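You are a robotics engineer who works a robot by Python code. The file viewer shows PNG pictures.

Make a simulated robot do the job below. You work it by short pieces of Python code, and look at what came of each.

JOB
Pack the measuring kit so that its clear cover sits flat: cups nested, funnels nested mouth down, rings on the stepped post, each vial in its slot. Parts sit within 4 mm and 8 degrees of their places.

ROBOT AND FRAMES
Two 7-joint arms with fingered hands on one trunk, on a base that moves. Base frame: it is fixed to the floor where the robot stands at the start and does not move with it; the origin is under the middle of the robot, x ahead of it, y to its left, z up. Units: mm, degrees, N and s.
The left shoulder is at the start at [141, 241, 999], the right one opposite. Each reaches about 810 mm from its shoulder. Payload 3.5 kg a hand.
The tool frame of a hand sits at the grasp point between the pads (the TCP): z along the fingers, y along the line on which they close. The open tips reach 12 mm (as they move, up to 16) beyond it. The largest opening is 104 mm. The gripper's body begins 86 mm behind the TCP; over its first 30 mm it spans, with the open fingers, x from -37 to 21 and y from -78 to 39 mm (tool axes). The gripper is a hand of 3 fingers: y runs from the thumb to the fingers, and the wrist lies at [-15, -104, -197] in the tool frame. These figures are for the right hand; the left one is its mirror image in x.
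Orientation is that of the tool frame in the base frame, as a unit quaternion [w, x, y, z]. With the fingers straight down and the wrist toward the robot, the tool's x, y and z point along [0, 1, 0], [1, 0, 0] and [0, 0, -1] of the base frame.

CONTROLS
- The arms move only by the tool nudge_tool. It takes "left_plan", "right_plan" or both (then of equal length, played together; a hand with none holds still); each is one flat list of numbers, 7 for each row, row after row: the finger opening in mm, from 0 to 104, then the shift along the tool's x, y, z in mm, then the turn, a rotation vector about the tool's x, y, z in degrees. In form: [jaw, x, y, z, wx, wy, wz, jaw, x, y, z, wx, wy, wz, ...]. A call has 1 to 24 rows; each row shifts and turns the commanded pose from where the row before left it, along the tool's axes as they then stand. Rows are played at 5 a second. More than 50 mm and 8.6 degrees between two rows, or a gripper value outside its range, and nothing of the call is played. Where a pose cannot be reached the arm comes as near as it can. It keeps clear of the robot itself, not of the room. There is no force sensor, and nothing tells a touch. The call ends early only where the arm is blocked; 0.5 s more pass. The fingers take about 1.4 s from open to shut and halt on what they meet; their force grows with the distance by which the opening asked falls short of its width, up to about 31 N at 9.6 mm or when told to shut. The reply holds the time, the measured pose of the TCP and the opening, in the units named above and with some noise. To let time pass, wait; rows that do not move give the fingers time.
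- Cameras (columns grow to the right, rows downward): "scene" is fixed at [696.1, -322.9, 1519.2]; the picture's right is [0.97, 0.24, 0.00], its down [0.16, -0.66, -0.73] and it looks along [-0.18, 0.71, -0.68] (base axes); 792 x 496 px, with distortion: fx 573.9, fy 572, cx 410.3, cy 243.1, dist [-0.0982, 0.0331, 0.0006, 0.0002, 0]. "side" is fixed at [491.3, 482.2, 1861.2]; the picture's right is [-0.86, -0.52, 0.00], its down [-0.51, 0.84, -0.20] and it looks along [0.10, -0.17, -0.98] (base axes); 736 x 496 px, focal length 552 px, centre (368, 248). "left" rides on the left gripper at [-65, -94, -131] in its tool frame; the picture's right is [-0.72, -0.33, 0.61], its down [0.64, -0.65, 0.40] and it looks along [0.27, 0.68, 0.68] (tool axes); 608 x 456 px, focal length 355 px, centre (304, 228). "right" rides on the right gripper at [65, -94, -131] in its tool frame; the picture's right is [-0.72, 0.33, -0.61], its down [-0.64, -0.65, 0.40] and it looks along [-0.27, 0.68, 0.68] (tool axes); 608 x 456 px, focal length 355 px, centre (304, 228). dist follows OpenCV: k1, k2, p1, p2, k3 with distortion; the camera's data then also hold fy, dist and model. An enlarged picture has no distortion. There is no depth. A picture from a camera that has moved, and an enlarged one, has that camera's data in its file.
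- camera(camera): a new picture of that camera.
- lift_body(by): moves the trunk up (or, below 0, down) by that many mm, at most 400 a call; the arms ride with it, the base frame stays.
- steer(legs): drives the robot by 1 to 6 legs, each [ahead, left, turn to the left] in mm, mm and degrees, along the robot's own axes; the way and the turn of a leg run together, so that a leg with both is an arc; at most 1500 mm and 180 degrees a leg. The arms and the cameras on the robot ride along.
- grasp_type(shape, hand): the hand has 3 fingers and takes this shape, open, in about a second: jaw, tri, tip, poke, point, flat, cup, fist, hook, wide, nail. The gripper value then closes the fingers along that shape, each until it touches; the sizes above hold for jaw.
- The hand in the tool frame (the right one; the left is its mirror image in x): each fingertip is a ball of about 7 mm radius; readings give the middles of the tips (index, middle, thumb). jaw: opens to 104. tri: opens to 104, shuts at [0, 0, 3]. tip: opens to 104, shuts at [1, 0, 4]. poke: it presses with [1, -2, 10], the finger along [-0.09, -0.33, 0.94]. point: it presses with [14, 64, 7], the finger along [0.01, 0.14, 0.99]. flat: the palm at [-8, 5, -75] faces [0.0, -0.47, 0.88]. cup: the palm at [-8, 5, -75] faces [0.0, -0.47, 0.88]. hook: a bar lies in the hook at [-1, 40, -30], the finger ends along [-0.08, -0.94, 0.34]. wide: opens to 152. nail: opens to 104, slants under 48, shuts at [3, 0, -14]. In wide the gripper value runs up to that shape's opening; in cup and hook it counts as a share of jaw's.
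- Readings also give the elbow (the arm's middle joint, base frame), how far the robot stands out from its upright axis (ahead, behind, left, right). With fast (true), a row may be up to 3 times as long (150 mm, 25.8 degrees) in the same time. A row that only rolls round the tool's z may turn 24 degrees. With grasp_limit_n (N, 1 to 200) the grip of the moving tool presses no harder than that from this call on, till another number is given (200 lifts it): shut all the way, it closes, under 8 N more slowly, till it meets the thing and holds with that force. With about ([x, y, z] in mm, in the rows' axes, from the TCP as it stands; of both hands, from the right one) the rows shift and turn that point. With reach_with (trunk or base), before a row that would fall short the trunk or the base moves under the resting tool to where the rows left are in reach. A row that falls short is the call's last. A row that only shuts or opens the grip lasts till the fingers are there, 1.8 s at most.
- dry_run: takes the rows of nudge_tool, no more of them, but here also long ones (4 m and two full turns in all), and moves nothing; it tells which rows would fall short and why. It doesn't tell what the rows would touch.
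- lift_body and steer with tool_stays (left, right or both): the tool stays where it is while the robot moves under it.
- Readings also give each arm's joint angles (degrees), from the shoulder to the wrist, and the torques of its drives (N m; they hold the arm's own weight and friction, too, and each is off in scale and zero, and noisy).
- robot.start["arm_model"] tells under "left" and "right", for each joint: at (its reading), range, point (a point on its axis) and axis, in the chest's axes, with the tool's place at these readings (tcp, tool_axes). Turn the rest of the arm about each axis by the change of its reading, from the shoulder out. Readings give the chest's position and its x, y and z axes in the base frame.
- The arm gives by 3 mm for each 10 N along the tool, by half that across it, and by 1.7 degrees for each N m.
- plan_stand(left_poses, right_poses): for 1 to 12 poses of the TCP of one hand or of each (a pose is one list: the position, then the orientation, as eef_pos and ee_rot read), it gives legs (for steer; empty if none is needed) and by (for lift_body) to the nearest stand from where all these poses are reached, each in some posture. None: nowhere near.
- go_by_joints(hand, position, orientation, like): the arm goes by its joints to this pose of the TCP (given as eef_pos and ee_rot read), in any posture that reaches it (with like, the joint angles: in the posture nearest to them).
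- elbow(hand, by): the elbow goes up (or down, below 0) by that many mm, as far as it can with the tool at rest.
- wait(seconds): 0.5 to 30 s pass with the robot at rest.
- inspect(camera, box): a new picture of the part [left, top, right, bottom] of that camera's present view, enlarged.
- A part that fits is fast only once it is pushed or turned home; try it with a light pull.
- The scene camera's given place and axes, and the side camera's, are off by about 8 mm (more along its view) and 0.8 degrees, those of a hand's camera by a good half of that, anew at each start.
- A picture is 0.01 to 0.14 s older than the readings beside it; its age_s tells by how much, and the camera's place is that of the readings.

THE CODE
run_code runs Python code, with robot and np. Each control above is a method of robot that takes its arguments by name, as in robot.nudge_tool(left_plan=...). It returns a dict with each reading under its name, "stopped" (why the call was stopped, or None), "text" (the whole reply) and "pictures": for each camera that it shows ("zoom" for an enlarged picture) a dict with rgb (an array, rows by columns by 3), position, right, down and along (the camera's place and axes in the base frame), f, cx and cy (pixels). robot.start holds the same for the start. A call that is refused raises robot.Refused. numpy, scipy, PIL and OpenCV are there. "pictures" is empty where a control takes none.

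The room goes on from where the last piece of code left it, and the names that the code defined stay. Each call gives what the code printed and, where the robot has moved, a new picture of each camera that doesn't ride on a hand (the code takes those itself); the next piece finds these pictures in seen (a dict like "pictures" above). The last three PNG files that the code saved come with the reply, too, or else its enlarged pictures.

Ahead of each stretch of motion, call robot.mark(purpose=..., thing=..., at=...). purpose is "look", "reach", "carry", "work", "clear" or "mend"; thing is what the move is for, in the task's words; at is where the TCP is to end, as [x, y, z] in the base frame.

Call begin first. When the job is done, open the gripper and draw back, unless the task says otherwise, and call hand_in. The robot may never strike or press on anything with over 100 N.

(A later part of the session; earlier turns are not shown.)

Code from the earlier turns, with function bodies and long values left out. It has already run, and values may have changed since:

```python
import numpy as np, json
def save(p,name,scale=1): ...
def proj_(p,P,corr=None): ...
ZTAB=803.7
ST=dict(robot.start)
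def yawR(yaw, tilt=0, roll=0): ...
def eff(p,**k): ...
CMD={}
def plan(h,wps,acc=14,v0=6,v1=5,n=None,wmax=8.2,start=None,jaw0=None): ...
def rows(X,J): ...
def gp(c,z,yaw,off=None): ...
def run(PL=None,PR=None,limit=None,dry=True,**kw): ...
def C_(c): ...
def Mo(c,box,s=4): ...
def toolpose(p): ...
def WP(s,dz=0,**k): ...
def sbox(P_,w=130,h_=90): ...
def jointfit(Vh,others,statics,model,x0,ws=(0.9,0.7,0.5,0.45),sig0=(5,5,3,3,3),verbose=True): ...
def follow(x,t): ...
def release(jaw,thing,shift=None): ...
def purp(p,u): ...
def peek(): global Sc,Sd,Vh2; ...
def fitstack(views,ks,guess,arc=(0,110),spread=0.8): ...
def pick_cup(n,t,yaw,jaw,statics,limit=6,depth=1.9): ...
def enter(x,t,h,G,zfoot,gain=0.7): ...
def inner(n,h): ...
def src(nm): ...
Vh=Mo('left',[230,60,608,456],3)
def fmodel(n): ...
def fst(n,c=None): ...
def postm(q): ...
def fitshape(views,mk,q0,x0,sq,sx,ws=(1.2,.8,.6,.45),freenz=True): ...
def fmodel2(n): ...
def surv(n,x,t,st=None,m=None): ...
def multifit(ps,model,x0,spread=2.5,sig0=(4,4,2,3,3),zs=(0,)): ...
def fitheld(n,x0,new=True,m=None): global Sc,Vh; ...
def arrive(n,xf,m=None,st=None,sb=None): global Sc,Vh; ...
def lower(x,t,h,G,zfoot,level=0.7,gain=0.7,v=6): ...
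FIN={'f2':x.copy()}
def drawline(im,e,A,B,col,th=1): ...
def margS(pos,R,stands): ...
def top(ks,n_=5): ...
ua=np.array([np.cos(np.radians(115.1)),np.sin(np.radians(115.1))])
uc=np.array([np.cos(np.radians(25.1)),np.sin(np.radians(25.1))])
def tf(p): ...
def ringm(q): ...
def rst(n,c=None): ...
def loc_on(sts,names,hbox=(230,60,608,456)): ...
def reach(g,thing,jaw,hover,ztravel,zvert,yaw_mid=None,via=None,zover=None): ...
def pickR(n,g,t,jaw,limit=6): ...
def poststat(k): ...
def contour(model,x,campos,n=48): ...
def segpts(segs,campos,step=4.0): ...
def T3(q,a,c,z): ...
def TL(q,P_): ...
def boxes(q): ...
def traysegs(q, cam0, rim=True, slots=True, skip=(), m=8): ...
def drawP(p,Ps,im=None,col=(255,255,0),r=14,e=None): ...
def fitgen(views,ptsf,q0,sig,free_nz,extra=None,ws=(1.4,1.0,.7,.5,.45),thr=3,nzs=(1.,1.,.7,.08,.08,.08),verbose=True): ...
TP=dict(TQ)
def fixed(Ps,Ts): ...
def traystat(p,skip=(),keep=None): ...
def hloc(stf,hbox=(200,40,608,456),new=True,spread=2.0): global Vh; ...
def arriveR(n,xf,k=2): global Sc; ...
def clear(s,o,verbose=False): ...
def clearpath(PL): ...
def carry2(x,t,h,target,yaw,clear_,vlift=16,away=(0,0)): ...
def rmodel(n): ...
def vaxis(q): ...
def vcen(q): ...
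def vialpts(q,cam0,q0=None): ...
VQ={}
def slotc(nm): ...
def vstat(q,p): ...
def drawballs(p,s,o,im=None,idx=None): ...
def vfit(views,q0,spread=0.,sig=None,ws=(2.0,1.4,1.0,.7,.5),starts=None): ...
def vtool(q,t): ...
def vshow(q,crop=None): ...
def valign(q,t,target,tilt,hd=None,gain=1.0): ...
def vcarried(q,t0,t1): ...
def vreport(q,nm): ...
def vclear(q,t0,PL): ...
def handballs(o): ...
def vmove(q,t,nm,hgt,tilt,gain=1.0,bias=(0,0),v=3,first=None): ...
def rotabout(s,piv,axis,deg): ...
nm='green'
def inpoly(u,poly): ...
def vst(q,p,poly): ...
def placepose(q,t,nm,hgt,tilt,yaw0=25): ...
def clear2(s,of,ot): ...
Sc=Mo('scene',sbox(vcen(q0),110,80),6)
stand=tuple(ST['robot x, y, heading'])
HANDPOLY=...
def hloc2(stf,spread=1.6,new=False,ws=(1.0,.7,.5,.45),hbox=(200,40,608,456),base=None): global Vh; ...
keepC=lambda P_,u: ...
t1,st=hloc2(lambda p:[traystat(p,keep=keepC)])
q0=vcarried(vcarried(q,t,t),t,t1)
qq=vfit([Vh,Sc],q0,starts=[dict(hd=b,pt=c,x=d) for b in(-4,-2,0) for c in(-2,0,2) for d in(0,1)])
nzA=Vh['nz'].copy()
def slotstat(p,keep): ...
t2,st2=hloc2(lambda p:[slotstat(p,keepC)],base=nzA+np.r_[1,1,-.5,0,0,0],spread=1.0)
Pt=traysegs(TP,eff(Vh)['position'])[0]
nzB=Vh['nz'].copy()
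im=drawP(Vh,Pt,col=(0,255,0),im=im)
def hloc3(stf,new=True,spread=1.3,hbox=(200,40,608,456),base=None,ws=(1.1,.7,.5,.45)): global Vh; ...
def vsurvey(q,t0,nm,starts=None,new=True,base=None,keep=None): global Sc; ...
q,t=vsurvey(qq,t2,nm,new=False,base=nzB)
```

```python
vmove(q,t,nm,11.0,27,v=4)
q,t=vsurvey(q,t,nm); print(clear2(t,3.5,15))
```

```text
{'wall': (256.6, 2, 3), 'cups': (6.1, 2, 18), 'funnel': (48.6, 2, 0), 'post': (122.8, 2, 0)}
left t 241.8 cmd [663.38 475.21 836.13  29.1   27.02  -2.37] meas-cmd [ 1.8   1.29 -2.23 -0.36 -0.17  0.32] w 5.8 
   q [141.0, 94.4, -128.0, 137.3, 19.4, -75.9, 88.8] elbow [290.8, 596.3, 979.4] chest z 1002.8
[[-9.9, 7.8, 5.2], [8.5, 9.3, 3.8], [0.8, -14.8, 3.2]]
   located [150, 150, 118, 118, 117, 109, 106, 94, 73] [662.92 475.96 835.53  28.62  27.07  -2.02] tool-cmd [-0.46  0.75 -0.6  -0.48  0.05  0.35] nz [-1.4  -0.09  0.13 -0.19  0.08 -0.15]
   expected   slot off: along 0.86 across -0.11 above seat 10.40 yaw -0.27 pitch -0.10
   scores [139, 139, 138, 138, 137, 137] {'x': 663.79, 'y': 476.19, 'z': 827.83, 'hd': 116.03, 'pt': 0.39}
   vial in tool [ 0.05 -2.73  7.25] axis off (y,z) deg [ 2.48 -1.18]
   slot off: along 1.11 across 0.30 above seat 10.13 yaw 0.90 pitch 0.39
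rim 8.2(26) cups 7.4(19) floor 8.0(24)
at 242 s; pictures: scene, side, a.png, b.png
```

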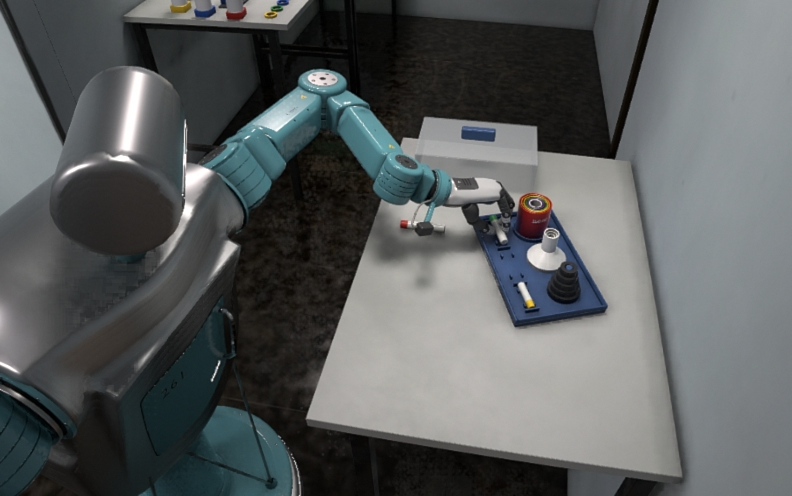

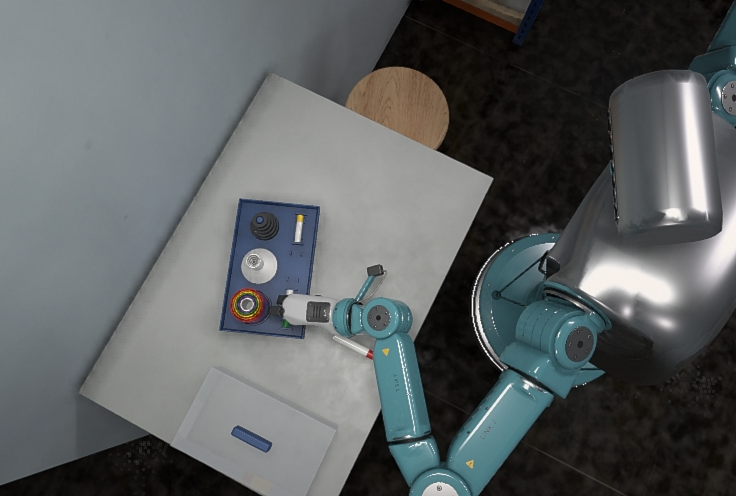

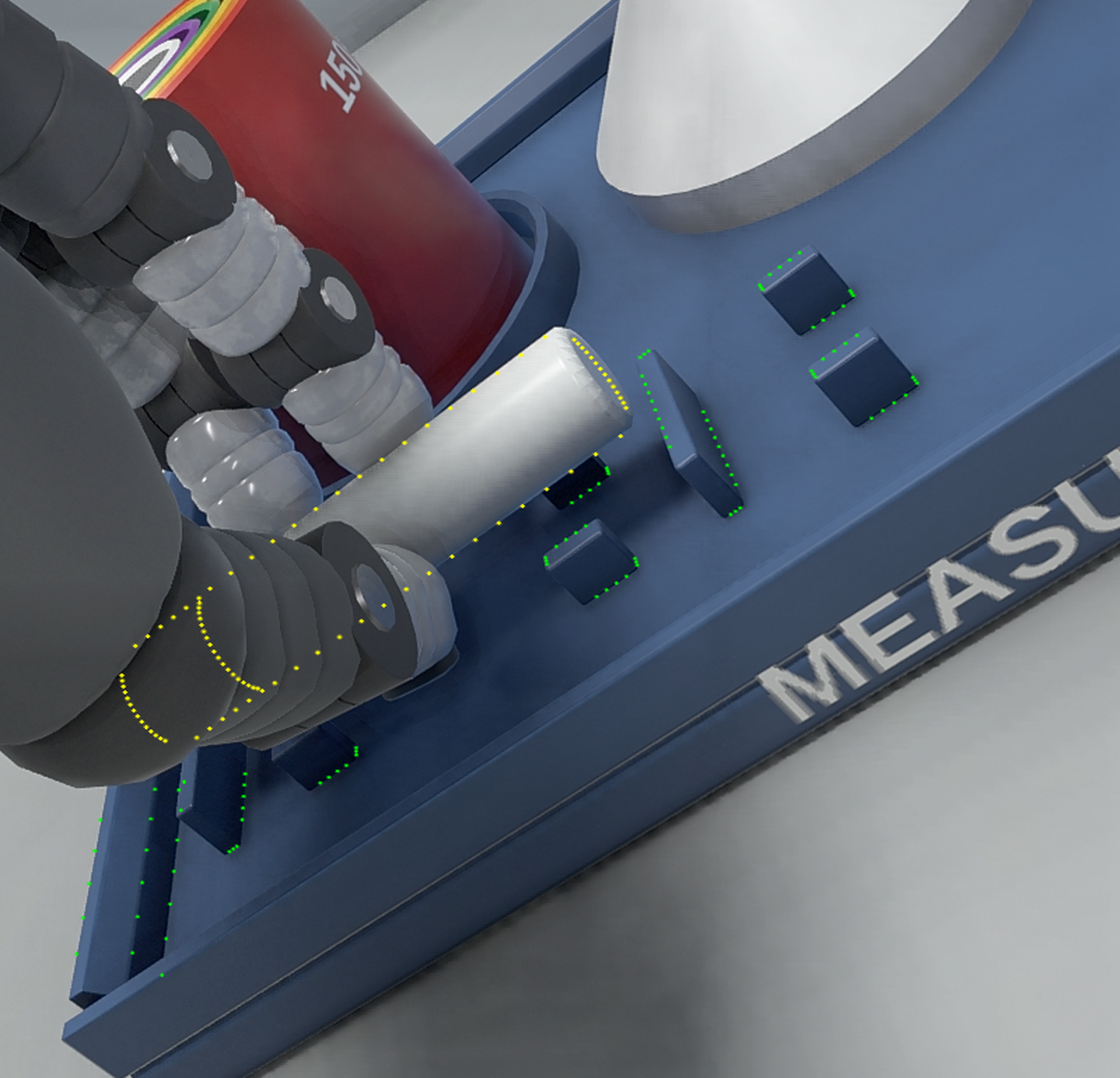

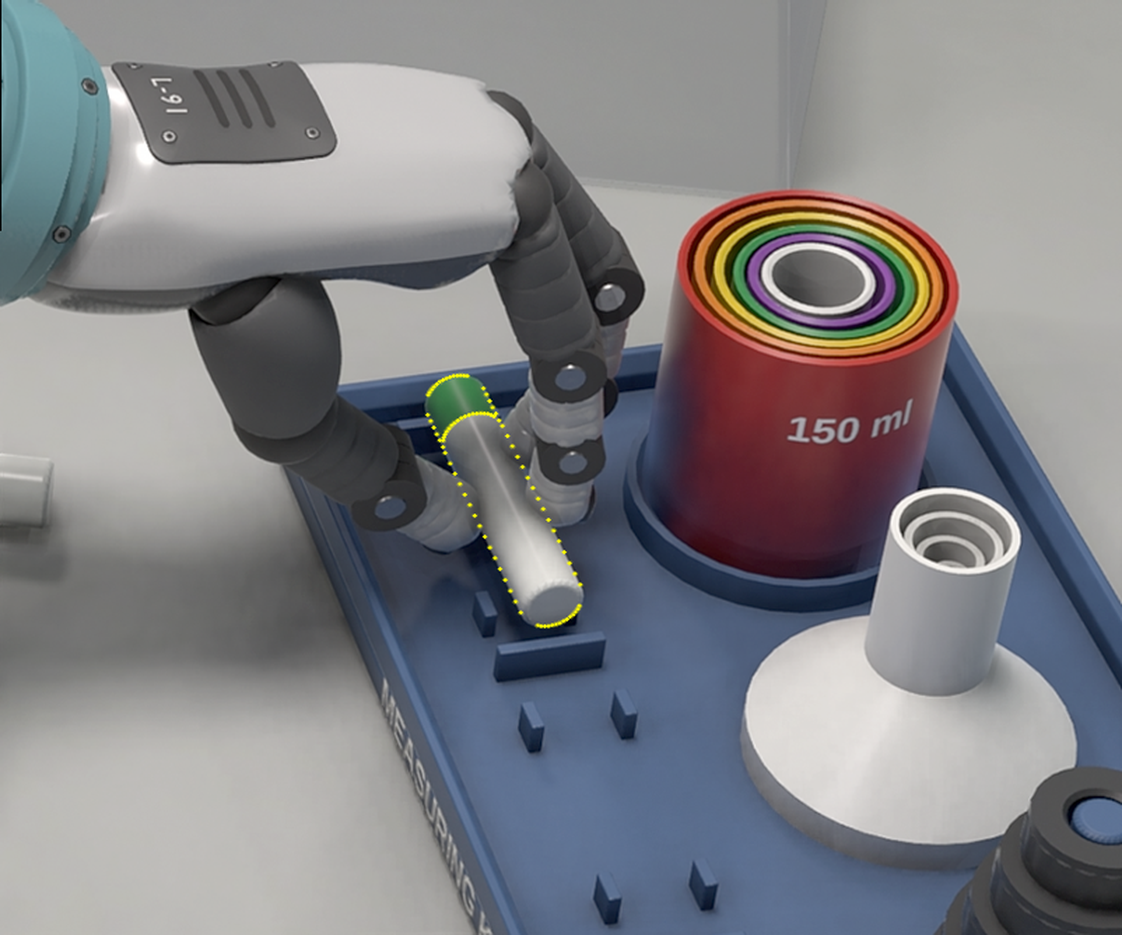

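```python
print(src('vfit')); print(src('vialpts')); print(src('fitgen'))
ray=vcen(q)-eff(Sc)['position']; ray/=np.linalg.norm(ray)
for d in(0,-0.7,-1.4,-2.1):
    q0=dict(q); q0['x']+=d*ray[0]; q0['y']+=d*ray[1]; q0['z']+=d*ray[2]
    qq=vfit([Vh,Sc],q0,starts=[dict(pt=c) for c in(-1,0,1)]); vreport(qq,nm); vtool(qq,t)
```

```text
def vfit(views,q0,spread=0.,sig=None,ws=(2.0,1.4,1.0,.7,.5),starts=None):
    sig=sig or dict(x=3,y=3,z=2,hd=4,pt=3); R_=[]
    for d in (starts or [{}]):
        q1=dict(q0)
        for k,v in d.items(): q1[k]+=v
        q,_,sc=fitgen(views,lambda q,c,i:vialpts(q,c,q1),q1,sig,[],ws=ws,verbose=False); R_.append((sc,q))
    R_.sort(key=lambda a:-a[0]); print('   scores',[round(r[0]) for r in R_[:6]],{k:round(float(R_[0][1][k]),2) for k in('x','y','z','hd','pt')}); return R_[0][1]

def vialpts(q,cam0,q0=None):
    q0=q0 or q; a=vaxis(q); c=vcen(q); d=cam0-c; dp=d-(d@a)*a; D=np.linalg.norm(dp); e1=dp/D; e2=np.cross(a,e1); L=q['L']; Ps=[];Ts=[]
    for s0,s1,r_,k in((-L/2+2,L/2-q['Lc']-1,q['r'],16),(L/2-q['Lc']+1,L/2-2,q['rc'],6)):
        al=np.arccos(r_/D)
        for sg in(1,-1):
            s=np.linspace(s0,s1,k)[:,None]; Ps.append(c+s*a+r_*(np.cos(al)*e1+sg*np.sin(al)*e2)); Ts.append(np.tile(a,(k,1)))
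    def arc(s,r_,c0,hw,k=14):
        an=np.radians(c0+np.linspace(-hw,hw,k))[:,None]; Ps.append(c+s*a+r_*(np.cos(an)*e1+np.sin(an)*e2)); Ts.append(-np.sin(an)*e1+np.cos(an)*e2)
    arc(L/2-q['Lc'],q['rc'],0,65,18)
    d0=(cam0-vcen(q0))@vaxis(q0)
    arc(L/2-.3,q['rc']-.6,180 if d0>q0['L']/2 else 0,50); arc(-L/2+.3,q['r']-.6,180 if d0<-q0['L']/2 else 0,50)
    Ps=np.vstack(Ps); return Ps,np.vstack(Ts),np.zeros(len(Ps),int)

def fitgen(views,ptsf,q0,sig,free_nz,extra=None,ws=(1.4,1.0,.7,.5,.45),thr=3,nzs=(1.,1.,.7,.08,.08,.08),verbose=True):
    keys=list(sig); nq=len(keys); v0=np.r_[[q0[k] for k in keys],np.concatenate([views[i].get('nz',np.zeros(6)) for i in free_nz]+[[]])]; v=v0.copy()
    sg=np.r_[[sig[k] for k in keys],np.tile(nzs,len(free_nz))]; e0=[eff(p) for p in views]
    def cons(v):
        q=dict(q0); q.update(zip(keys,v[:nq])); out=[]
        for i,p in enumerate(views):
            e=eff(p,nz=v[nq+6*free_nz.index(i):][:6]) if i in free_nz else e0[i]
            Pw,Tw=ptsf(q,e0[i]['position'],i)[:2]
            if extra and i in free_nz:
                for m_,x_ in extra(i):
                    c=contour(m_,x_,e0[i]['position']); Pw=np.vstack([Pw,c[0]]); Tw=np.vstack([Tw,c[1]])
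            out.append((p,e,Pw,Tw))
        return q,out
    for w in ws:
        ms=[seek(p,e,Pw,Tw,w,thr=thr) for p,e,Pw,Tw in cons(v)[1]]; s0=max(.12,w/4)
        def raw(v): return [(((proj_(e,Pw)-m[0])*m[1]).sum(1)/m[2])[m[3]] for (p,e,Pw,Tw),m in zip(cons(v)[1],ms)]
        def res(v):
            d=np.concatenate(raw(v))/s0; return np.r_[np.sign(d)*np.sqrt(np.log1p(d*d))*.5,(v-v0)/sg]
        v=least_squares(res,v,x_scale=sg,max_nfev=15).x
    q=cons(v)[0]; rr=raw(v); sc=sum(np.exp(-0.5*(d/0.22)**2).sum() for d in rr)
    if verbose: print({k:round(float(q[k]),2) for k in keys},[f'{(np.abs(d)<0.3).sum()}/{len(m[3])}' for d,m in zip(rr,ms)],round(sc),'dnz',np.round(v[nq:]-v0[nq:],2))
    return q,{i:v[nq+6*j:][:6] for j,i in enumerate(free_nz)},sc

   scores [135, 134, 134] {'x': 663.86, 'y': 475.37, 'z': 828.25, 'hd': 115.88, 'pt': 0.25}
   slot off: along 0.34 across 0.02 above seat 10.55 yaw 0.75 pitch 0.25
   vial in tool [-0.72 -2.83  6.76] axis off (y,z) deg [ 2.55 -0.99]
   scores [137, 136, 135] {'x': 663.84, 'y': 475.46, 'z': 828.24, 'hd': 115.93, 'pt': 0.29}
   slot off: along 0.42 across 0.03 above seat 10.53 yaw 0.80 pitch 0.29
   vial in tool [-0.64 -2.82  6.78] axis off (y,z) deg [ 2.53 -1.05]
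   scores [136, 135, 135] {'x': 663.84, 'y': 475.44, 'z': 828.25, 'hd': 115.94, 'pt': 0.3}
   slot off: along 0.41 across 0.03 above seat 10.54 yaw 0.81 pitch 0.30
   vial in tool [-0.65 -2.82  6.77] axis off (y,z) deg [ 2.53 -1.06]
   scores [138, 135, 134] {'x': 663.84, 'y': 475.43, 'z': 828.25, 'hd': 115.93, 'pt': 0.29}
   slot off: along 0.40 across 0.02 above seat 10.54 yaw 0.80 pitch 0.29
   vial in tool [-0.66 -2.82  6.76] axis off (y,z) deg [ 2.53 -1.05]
at 242 s; pictures: none, as the robot has not moved
```

```python
q=qq
CMD['left'][:3]=t[:3]; g=CMD['left'].copy(); g[:2]+=-0.45*ua; g[2]-=3.6
PL=plan('left',[WP(g,v=2)],v0=1.5,v1=1.5); print(len(PL[1])); run(PL); print(ST['left_fingertips'])
q,t=vsurvey(q,t,nm,starts=[dict(pt=c,y=d) for c in(-2,0,2) for d in(-.7,0,.7)]); print(clear2(t,3.5,15),clear2(t,13,22))
```

```text
2
left t 242.4 cmd [663.11 475.55 831.93  29.1   27.02  -2.37] meas-cmd [ 1.27  1.35 -1.03 -0.28 -0.29  0.24] w 5.8 
   q [140.6, 94.4, -128.3, 137.1, 18.7, -75.7, 89.3] elbow [290.8, 596.3, 979.4] chest z 1002.8
[[-9.9, 7.8, 5.2], [8.5, 9.3, 3.8], [0.8, -14.8, 3.2]]
   located [133, 133, 123, 109, 103, 102, 87, 81, 71] [663.12 475.8  832.29  28.83  26.99  -2.22] tool-cmd [ 0.01  0.26  0.36 -0.26 -0.03  0.15] nz [-0.06 -2.11  0.29 -0.   -0.08  0.04]
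   expected   slot off: along 0.15 across 0.13 above seat 7.31 yaw 0.92 pitch 0.11
   scores [135, 134, 133, 132, 132, 132] {'x': 664.14, 'y': 475.13, 'z': 825.0, 'hd': 116.4, 'pt': 0.63}
   vial in tool [-0.82 -2.8   6.79] axis off (y,z) deg [ 2.45 -1.68]
   slot off: along -0.00 across 0.17 above seat 7.29 yaw 1.27 pitch 0.63
rim 5.6(26) cups 6.5(19) floor 4.7(24) rim 2.8(26) cups 4.6(19) floor 3.2(24)
at 242 s; pictures: scene, side, a.png, b.png
```

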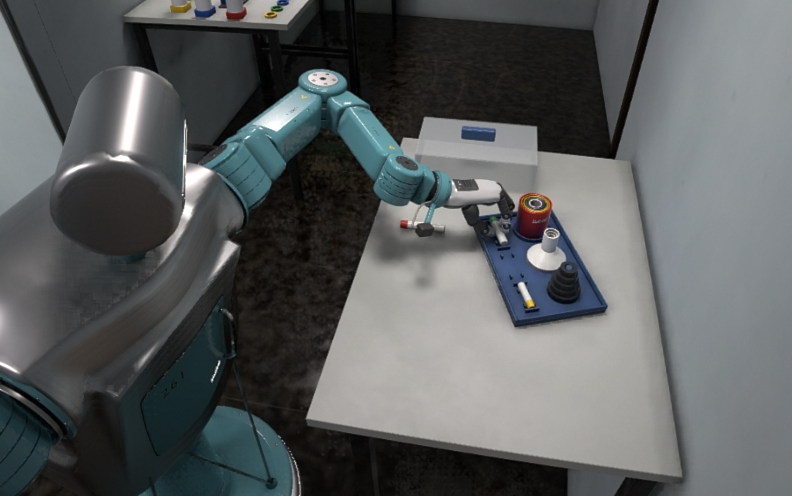

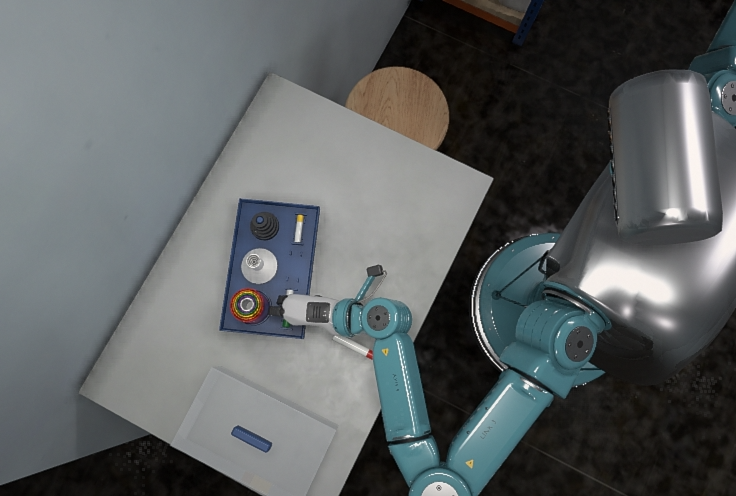

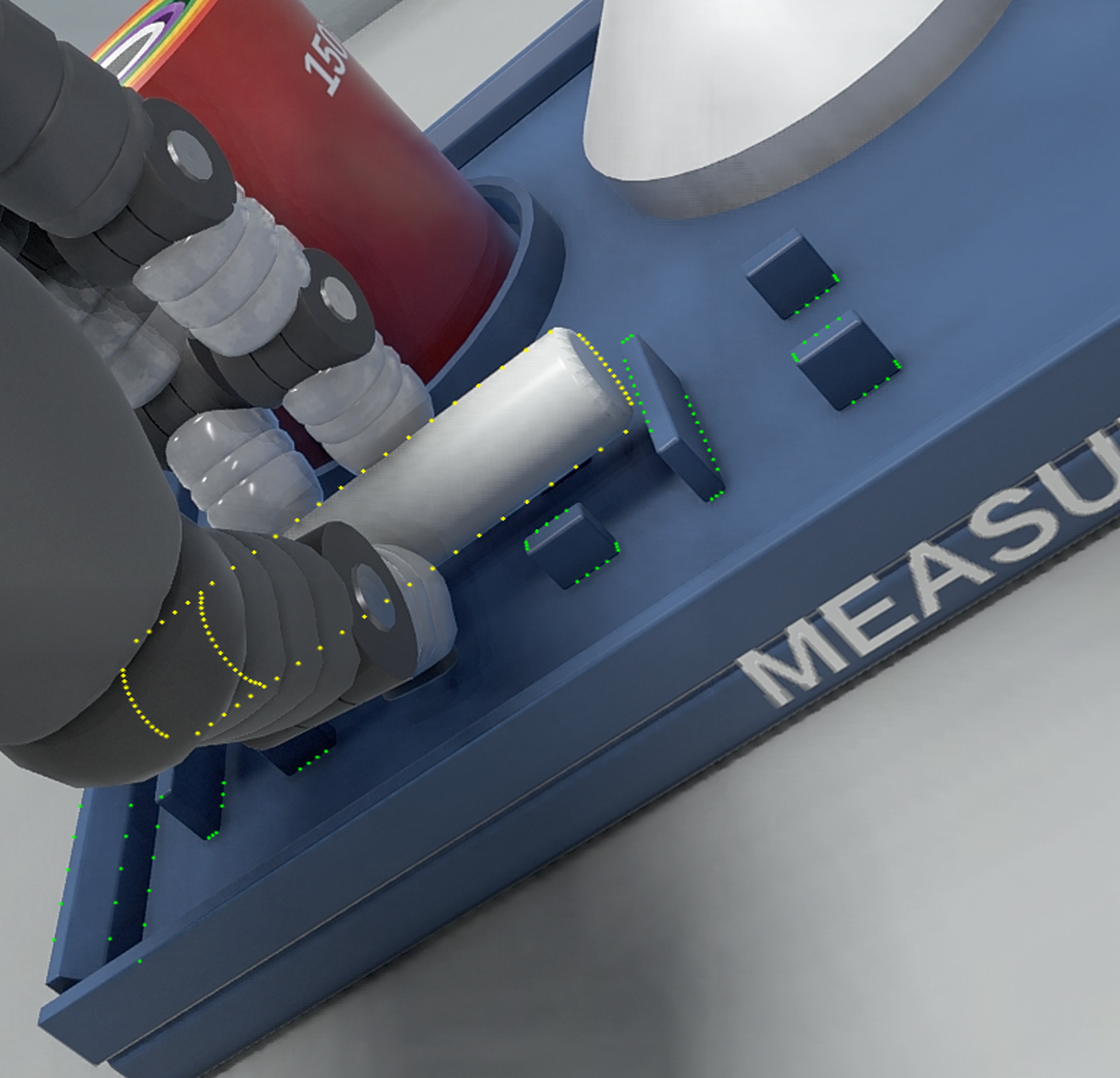

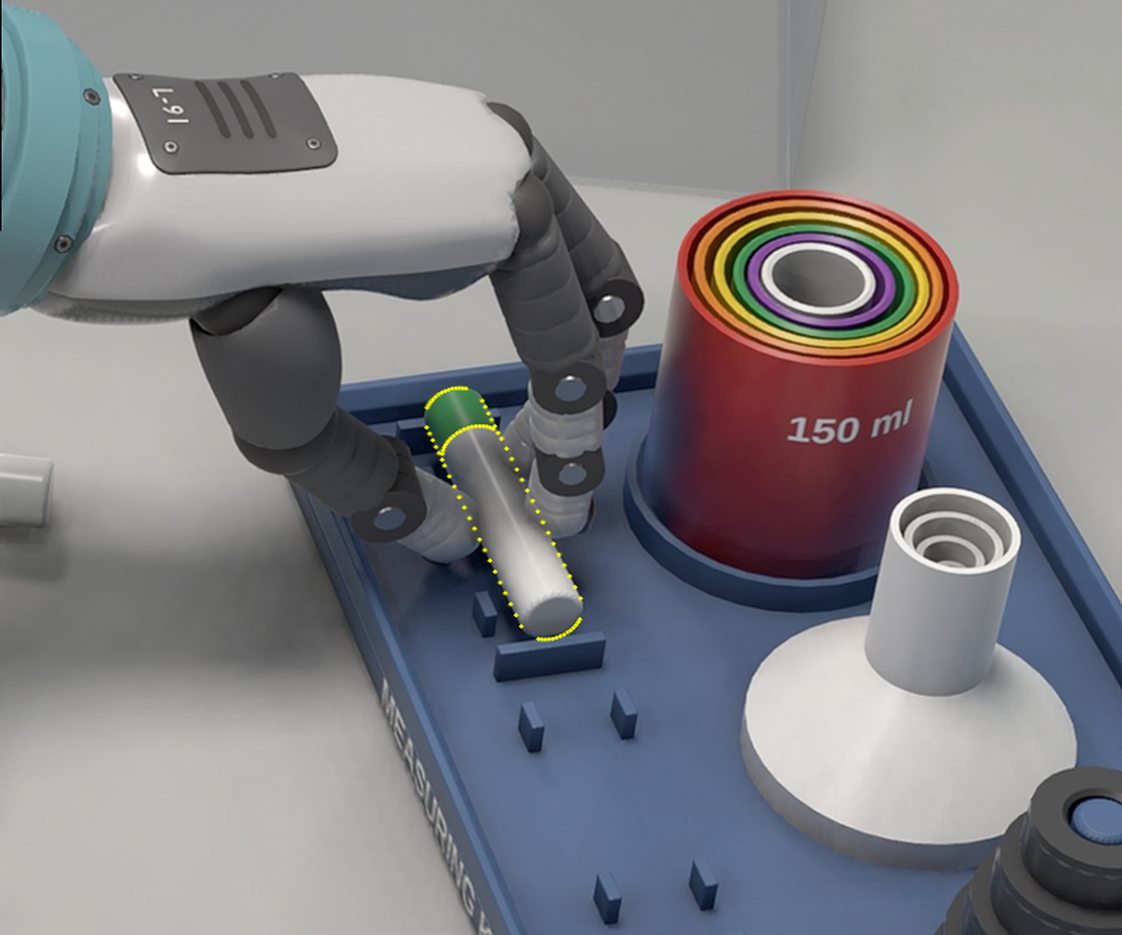

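```python
CMD['left'][:3]=t[:3]; g=CMD['left'].copy(); g[2]-=3.0; g[3]-=0.9; g[:2]+=0.15*ua-0.1*uc
PL=plan('left',[WP(g,v=2)],v0=1.5,v1=1.5); print(len(PL[1])); run(PL); print(ST['left_fingertips'])
q,t=vsurvey(q,t,nm,starts=[dict(pt=c,y=d) for c in(-2,0,2) for d in(-.7,0,.7)]); print(clear2(t,3.5,15),clear2(t,13,22))
```

```text
2
left t 243.1 cmd [662.97 475.9  829.29  28.2   27.02  -2.37] meas-cmd [ 1.51  1.61  0.11 -0.12 -0.14  0.22] w 5.9 
   q [140.1, 94.9, -128.4, 137.0, 18.2, -74.4, 88.9] elbow [287.9, 598.9, 979.4] chest z 1002.9
[[-9.9, 7.8, 5.2], [8.3, 8.1, 3.4], [0.0, -13.7, 2.8]]
   located [114, 113, 111, 100, 90, 85, 81, 59, 56] [663.44 474.92 829.84  28.02  27.07  -2.22] tool-cmd [ 0.47 -0.98  0.54 -0.17  0.05  0.15] nz [-0.56 -0.65  0.93  0.02 -0.06  0.09]
   expected   slot off: along -0.95 across 0.08 above seat 4.84 yaw 0.46 pitch 0.63
   scores [138, 138, 134, 133, 133, 133] {'x': 664.39, 'y': 474.57, 'z': 822.43, 'hd': 115.55, 'pt': -0.1}
   vial in tool [-0.48 -2.77  6.93] axis off (y,z) deg [ 2.16 -1.01]
   slot off: along -0.62 across 0.16 above seat 4.72 yaw 0.42 pitch -0.10
rim 3.7(26) cups 6.1(19) floor 2.3(24) rim 0.7(26) cups 4.0(19) floor 0.7(24)
at 243 s; pictures: scene, side, a.png, b.png
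```

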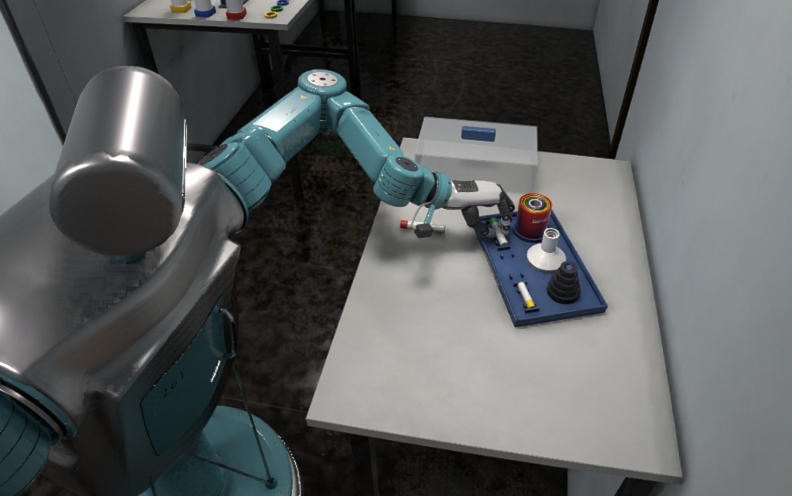

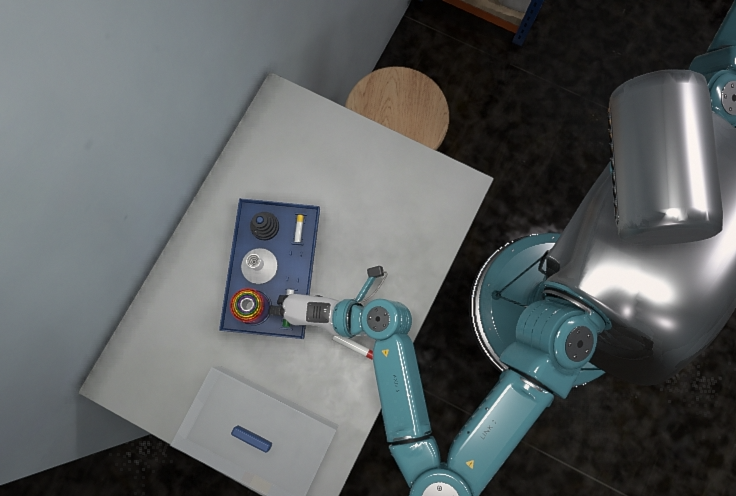

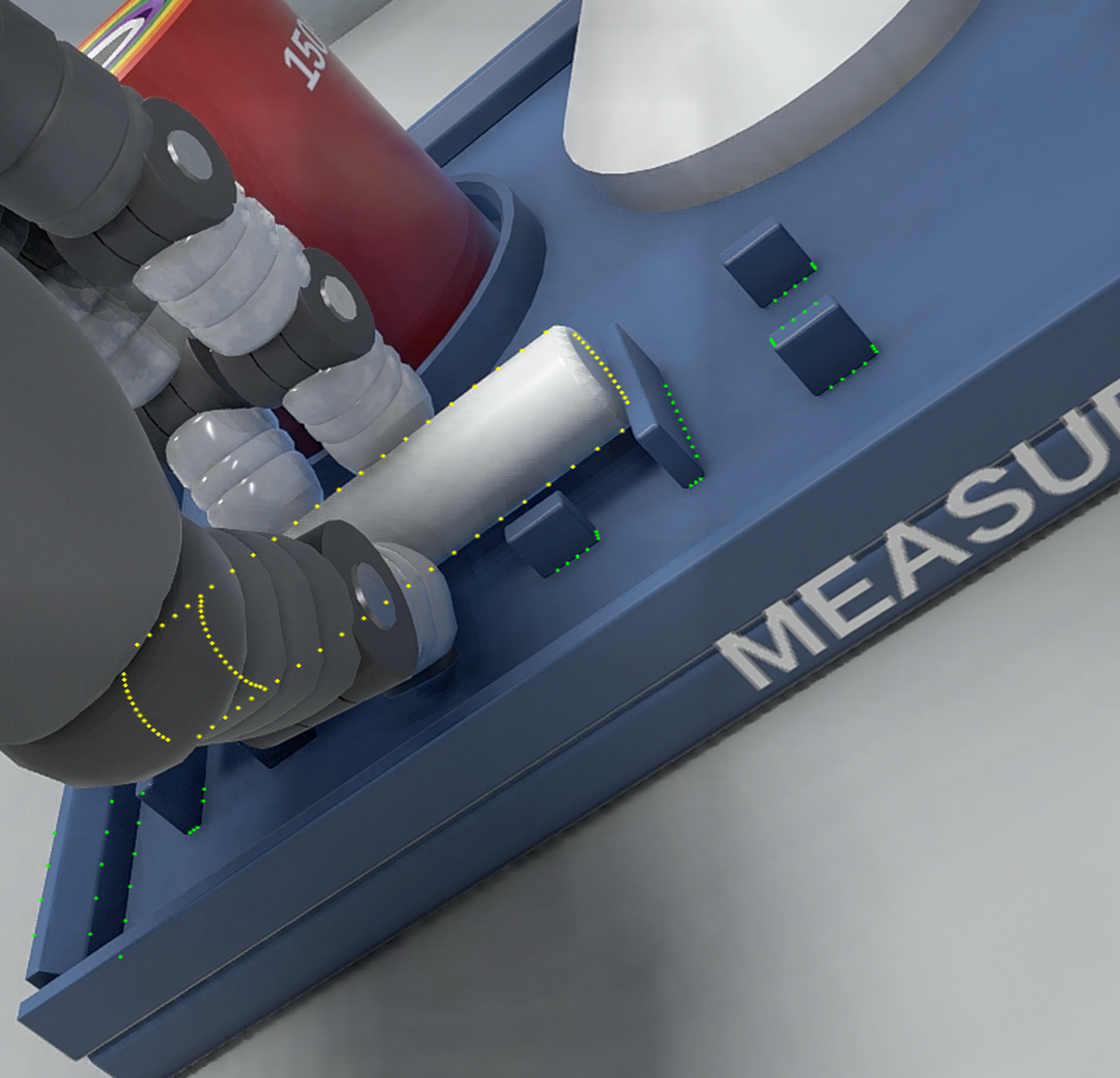

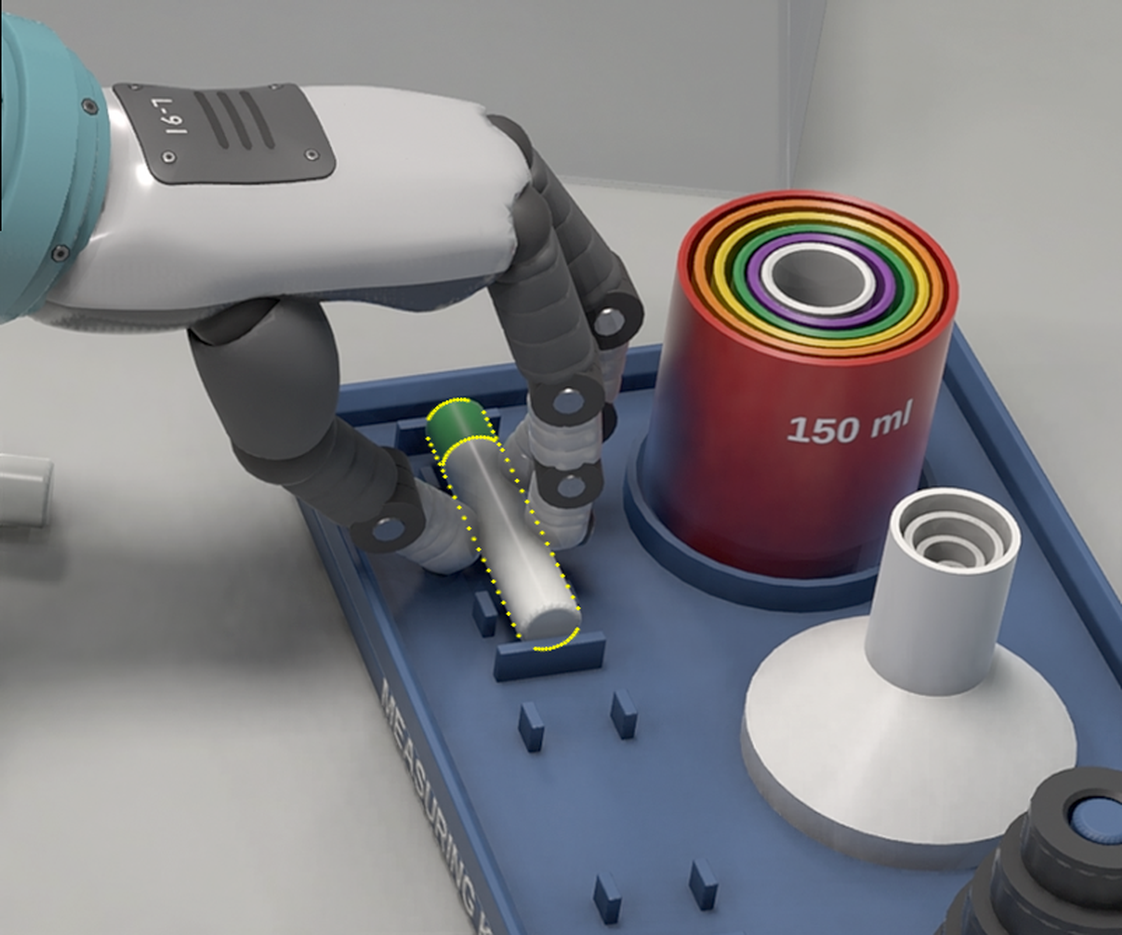

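```python
release(19,'green vial'); print(ST['left_fingertips'])
q0=dict(q); q0['z']-=4.6; q0['pt']=0
q,t=vsurvey(q0,t,nm,starts=[dict(hd=c,x=d) for c in(-1,0,1) for d in(-.7,0,.7)])
```

```text
left t 244.6 cmd [662.97 475.9  829.29  28.2   27.02  -2.37] meas-cmd [ 2.11  1.4   1.11  0.04 -0.01 -0.03] w 22.5 
   q [140.2, 94.9, -128.3, 137.0, 18.3, -74.4, 88.8] elbow [287.9, 598.9, 979.4] chest z 1002.9
[[-9.7, 16.4, 4.3], [8.0, 17.1, 3.9], [0.3, -18.6, 2.6]]
   located [115, 115, 114, 103, 90, 86, 85, 76, 73] [663.43 475.66 830.44  28.07  27.07  -2.23] tool-cmd [ 0.46 -0.24  1.15 -0.12  0.05  0.14] nz [-1.09 -0.96 -0.55 -0.04 -0.03  0.01]
   expected   slot off: along 0.06 across 0.46 above seat 0.73 yaw 0.46 pitch -0.01
   scores [134, 134, 134, 133, 133, 132] {'x': 665.07, 'y': 475.87, 'z': 817.7, 'hd': 114.92, 'pt': -0.43}
   vial in tool [-0.12 -4.42 12.06] axis off (y,z) deg [ 2.61 -0.41]
   slot off: along 0.27 across 1.33 above seat -0.00 yaw -0.21 pitch -0.43
at 245 s; pictures: scene, side, a.png, b.png
```

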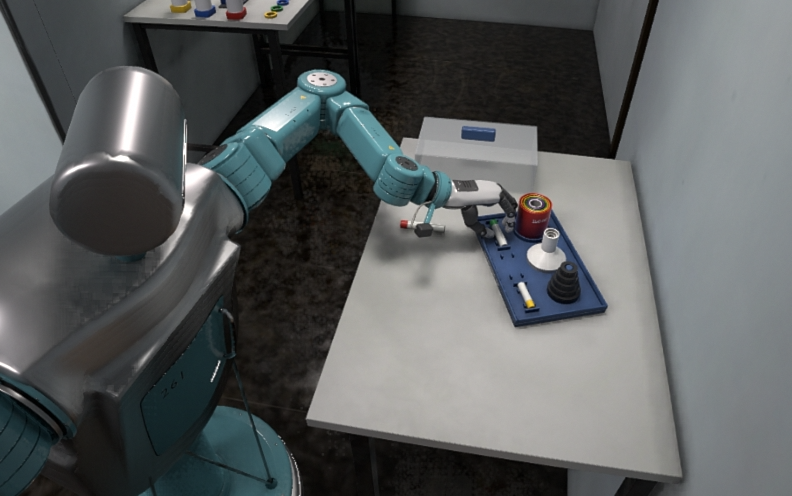

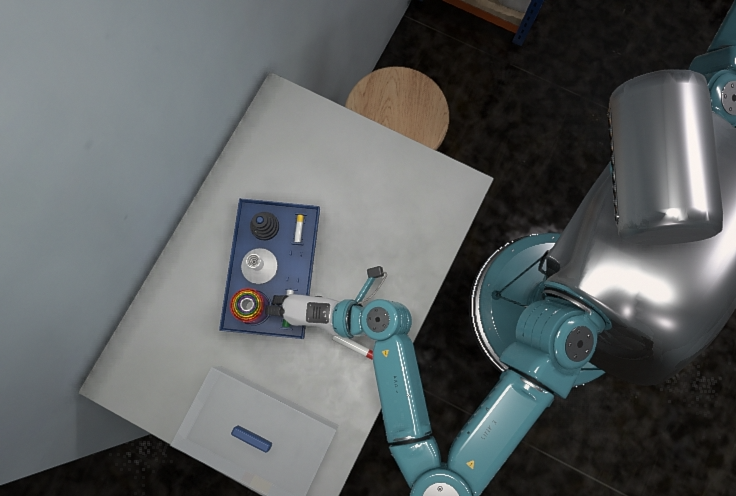

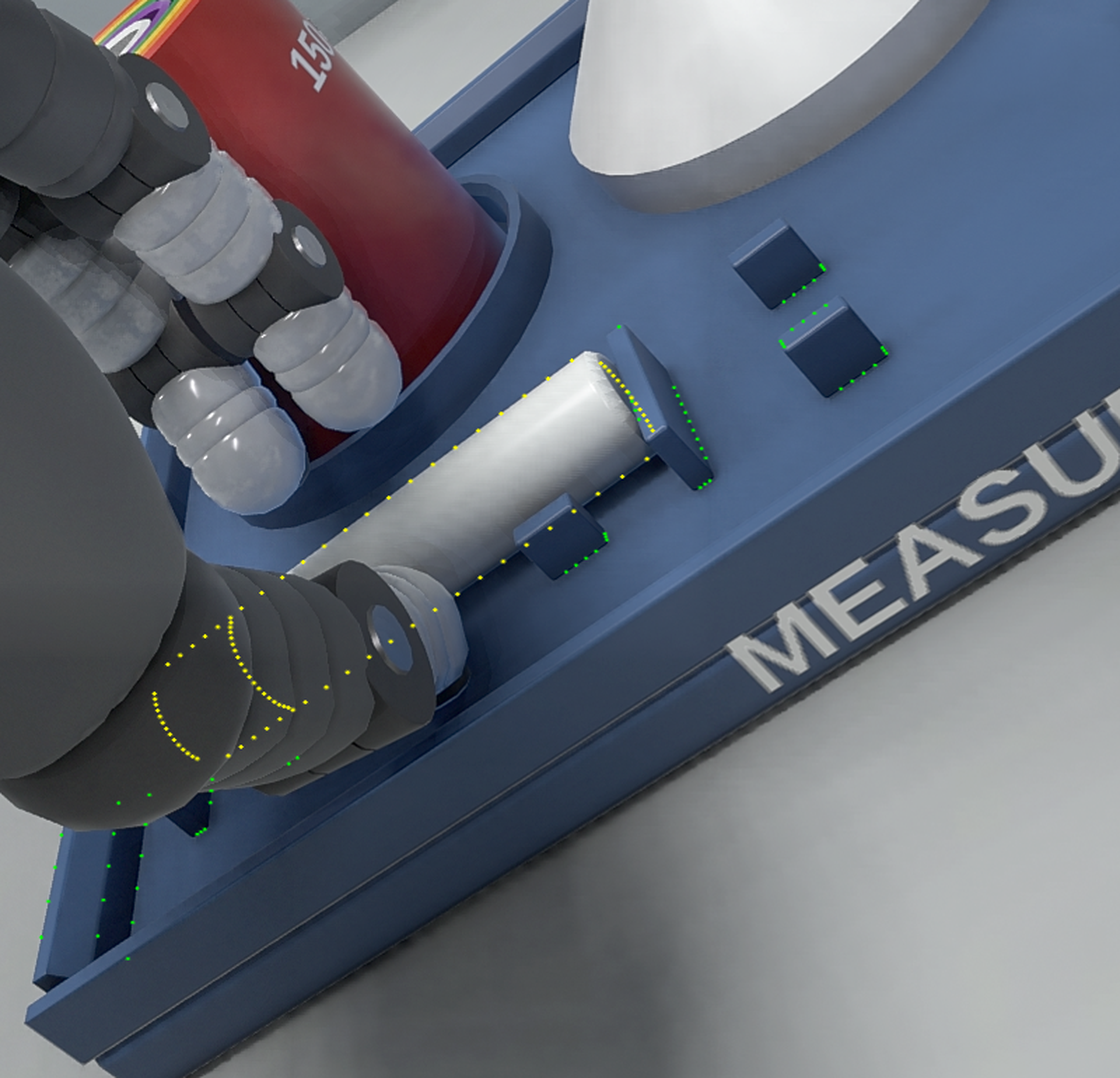

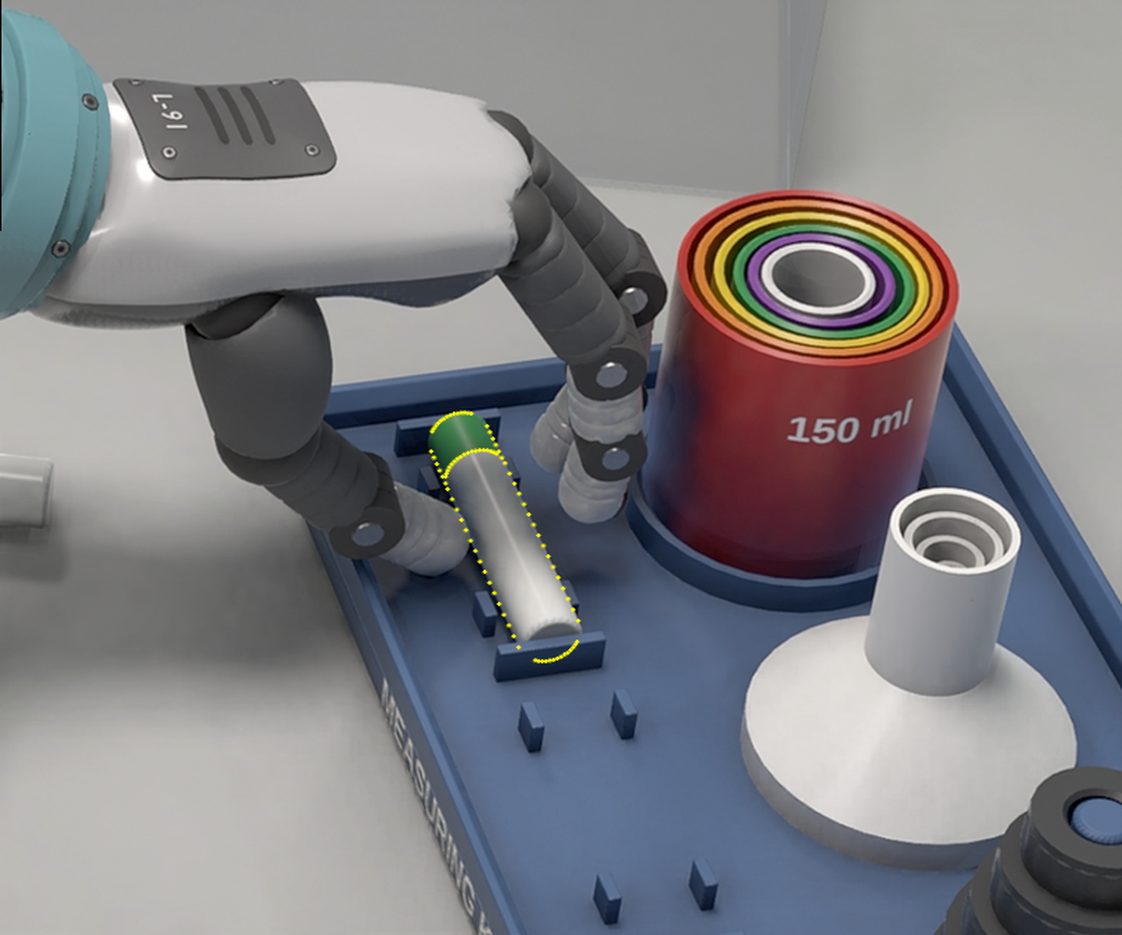

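```python
FIN['green']=dict(q); nm='red'
Sc=Mo('scene',sbox(vcen(VQ[nm]),110,80),6); Sd=Mo('side',[320,315,390,380],6)
qr=vfit([Sc,Sd],VQ[nm],starts=[{}]); print(VQ[nm])
save(drawP(Sc,vialpts(qr,eff(Sc)['position'])[0]),'a.png',1); save(drawP(Sd,vialpts(qr,eff(Sd)['position'])[0]),'b.png',2)
CMD['left'][:3]=t[:3]; c=CMD['left'].copy()
g=np.r_[gp(vcen(VQ[nm]),ZTAB+12.3,VQ[nm]['hd']+90,off=[0,-1.2,0]),VQ[nm]['hd']+90,0,0]; print(g)
up=c.copy(); up[2]=862; up[:2]+=-7*uc
mid=np.r_[600,462,872,-15,10,0]
ov=g.copy(); ov[2]=862
wps=[WP(up,v=18,r=16),WP(mid,v=40,r=40),WP(ov,jaw=34,v=40,r=22),WP(g,20,v=14)]
PL=plan('left',wps,v0=4,v1=4); print(len(PL[1]),clearpath(PL)); print(np.round(PL[0],1))
print([clear2(s,16,22) for s in PL[0][:4]])
print([round(float(margS(s[:3],yawR(*s[3:]),[stand])[0][0])) for s in list(PL[0])+[g]])
print(robot.dry_run(left_plan=rows(*PL))['text'])
```

```text
scores [143] {'x': 521.61, 'y': 470.53, 'z': 809.3, 'hd': -175.45, 'pt': -0.05}
{'x': np.float64(521.5845695873237), 'y': np.float64(470.70167697766084), 'z': np.float64(808.9986311618674), 'hd': np.float64(-175.42903865236892), 'pt': np.float64(0.06884179329370864), 'L': np.float64(84.8161024321307), 'r': np.float64(7.992846465672884), 'rc': np.float64(7.803635260039301), 'Lc': np.float64(14.020325552298306)}
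[521.68 469.51 814.07 -85.43   0.     0.  ]
18 {'wall': (255.8, 0, 3), 'cups': (5.9, 0, 18), 'funnel': (50.2, 0, 0), 'post': (123.5, 0, 0)}
[[663.4 475.7 830.4  28.2  27.   -2.4]
 [661.6 474.8 839.6  28.2  27.   -2.4]
 [655.7 472.7 856.9  26.3  26.3  -2.3]
 [645.1 470.5 863.9  19.1  23.4  -1.9]
 [635.5 468.6 865.8  11.9  20.6  -1.5]
 [625.9 466.9 867.4   4.6  17.8  -1.1]
 [616.5 465.5 868.6  -2.7  15.2  -0.8]
 [607.2 464.7 869.3 -10.2  13.   -0.5]
 [598.1 464.3 869.5 -17.8  11.   -0.3]
 [589.1 464.2 869.4 -25.4   9.3  -0.2]
 [580.3 464.4 868.9 -33.    7.8  -0.1]
 [571.5 464.9 868.2 -40.7   6.5  -0. ]
 [562.9 465.6 867.3 -48.4   5.3  -0. ]
 [554.3 466.4 866.2 -56.1   4.2   0. ]
 [545.7 467.2 865.1 -63.8   3.1   0. ]
 [537.1 468.  863.4 -71.5   2.    0. ]
 [528.6 468.8 858.7 -79.2   0.9   0. ]
 [521.9 469.5 844.1 -85.2   0.    0. ]
 [521.7 469.5 834.1 -85.4   0.    0. ]]
['rim 1.4(26) cups 3.3(19) floor 1.3(24)', 'rim 8.0(25) cups 6.7(18) floor 10.5(24)', 'rim 19.9(24) cups 15.0(17) floor 27.9(24)', 'rim 26.1(24) cups 23.8(15) floor 35.7(24)']
[10, 9, 7, 7, 9, 13, 17, 21, 26, 31, 35, 39, 40, 41, 38, 35, 31, 32, 33, 35]
every row is in reach
left fingertips at the last pose, as now bent (base frame): [[514.0, 452.0, 828.0], [531.0, 452.0, 828.0], [520.0, 488.0, 830.0]]
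at 245 s; pictures: scene, side, a.png, b.png
```

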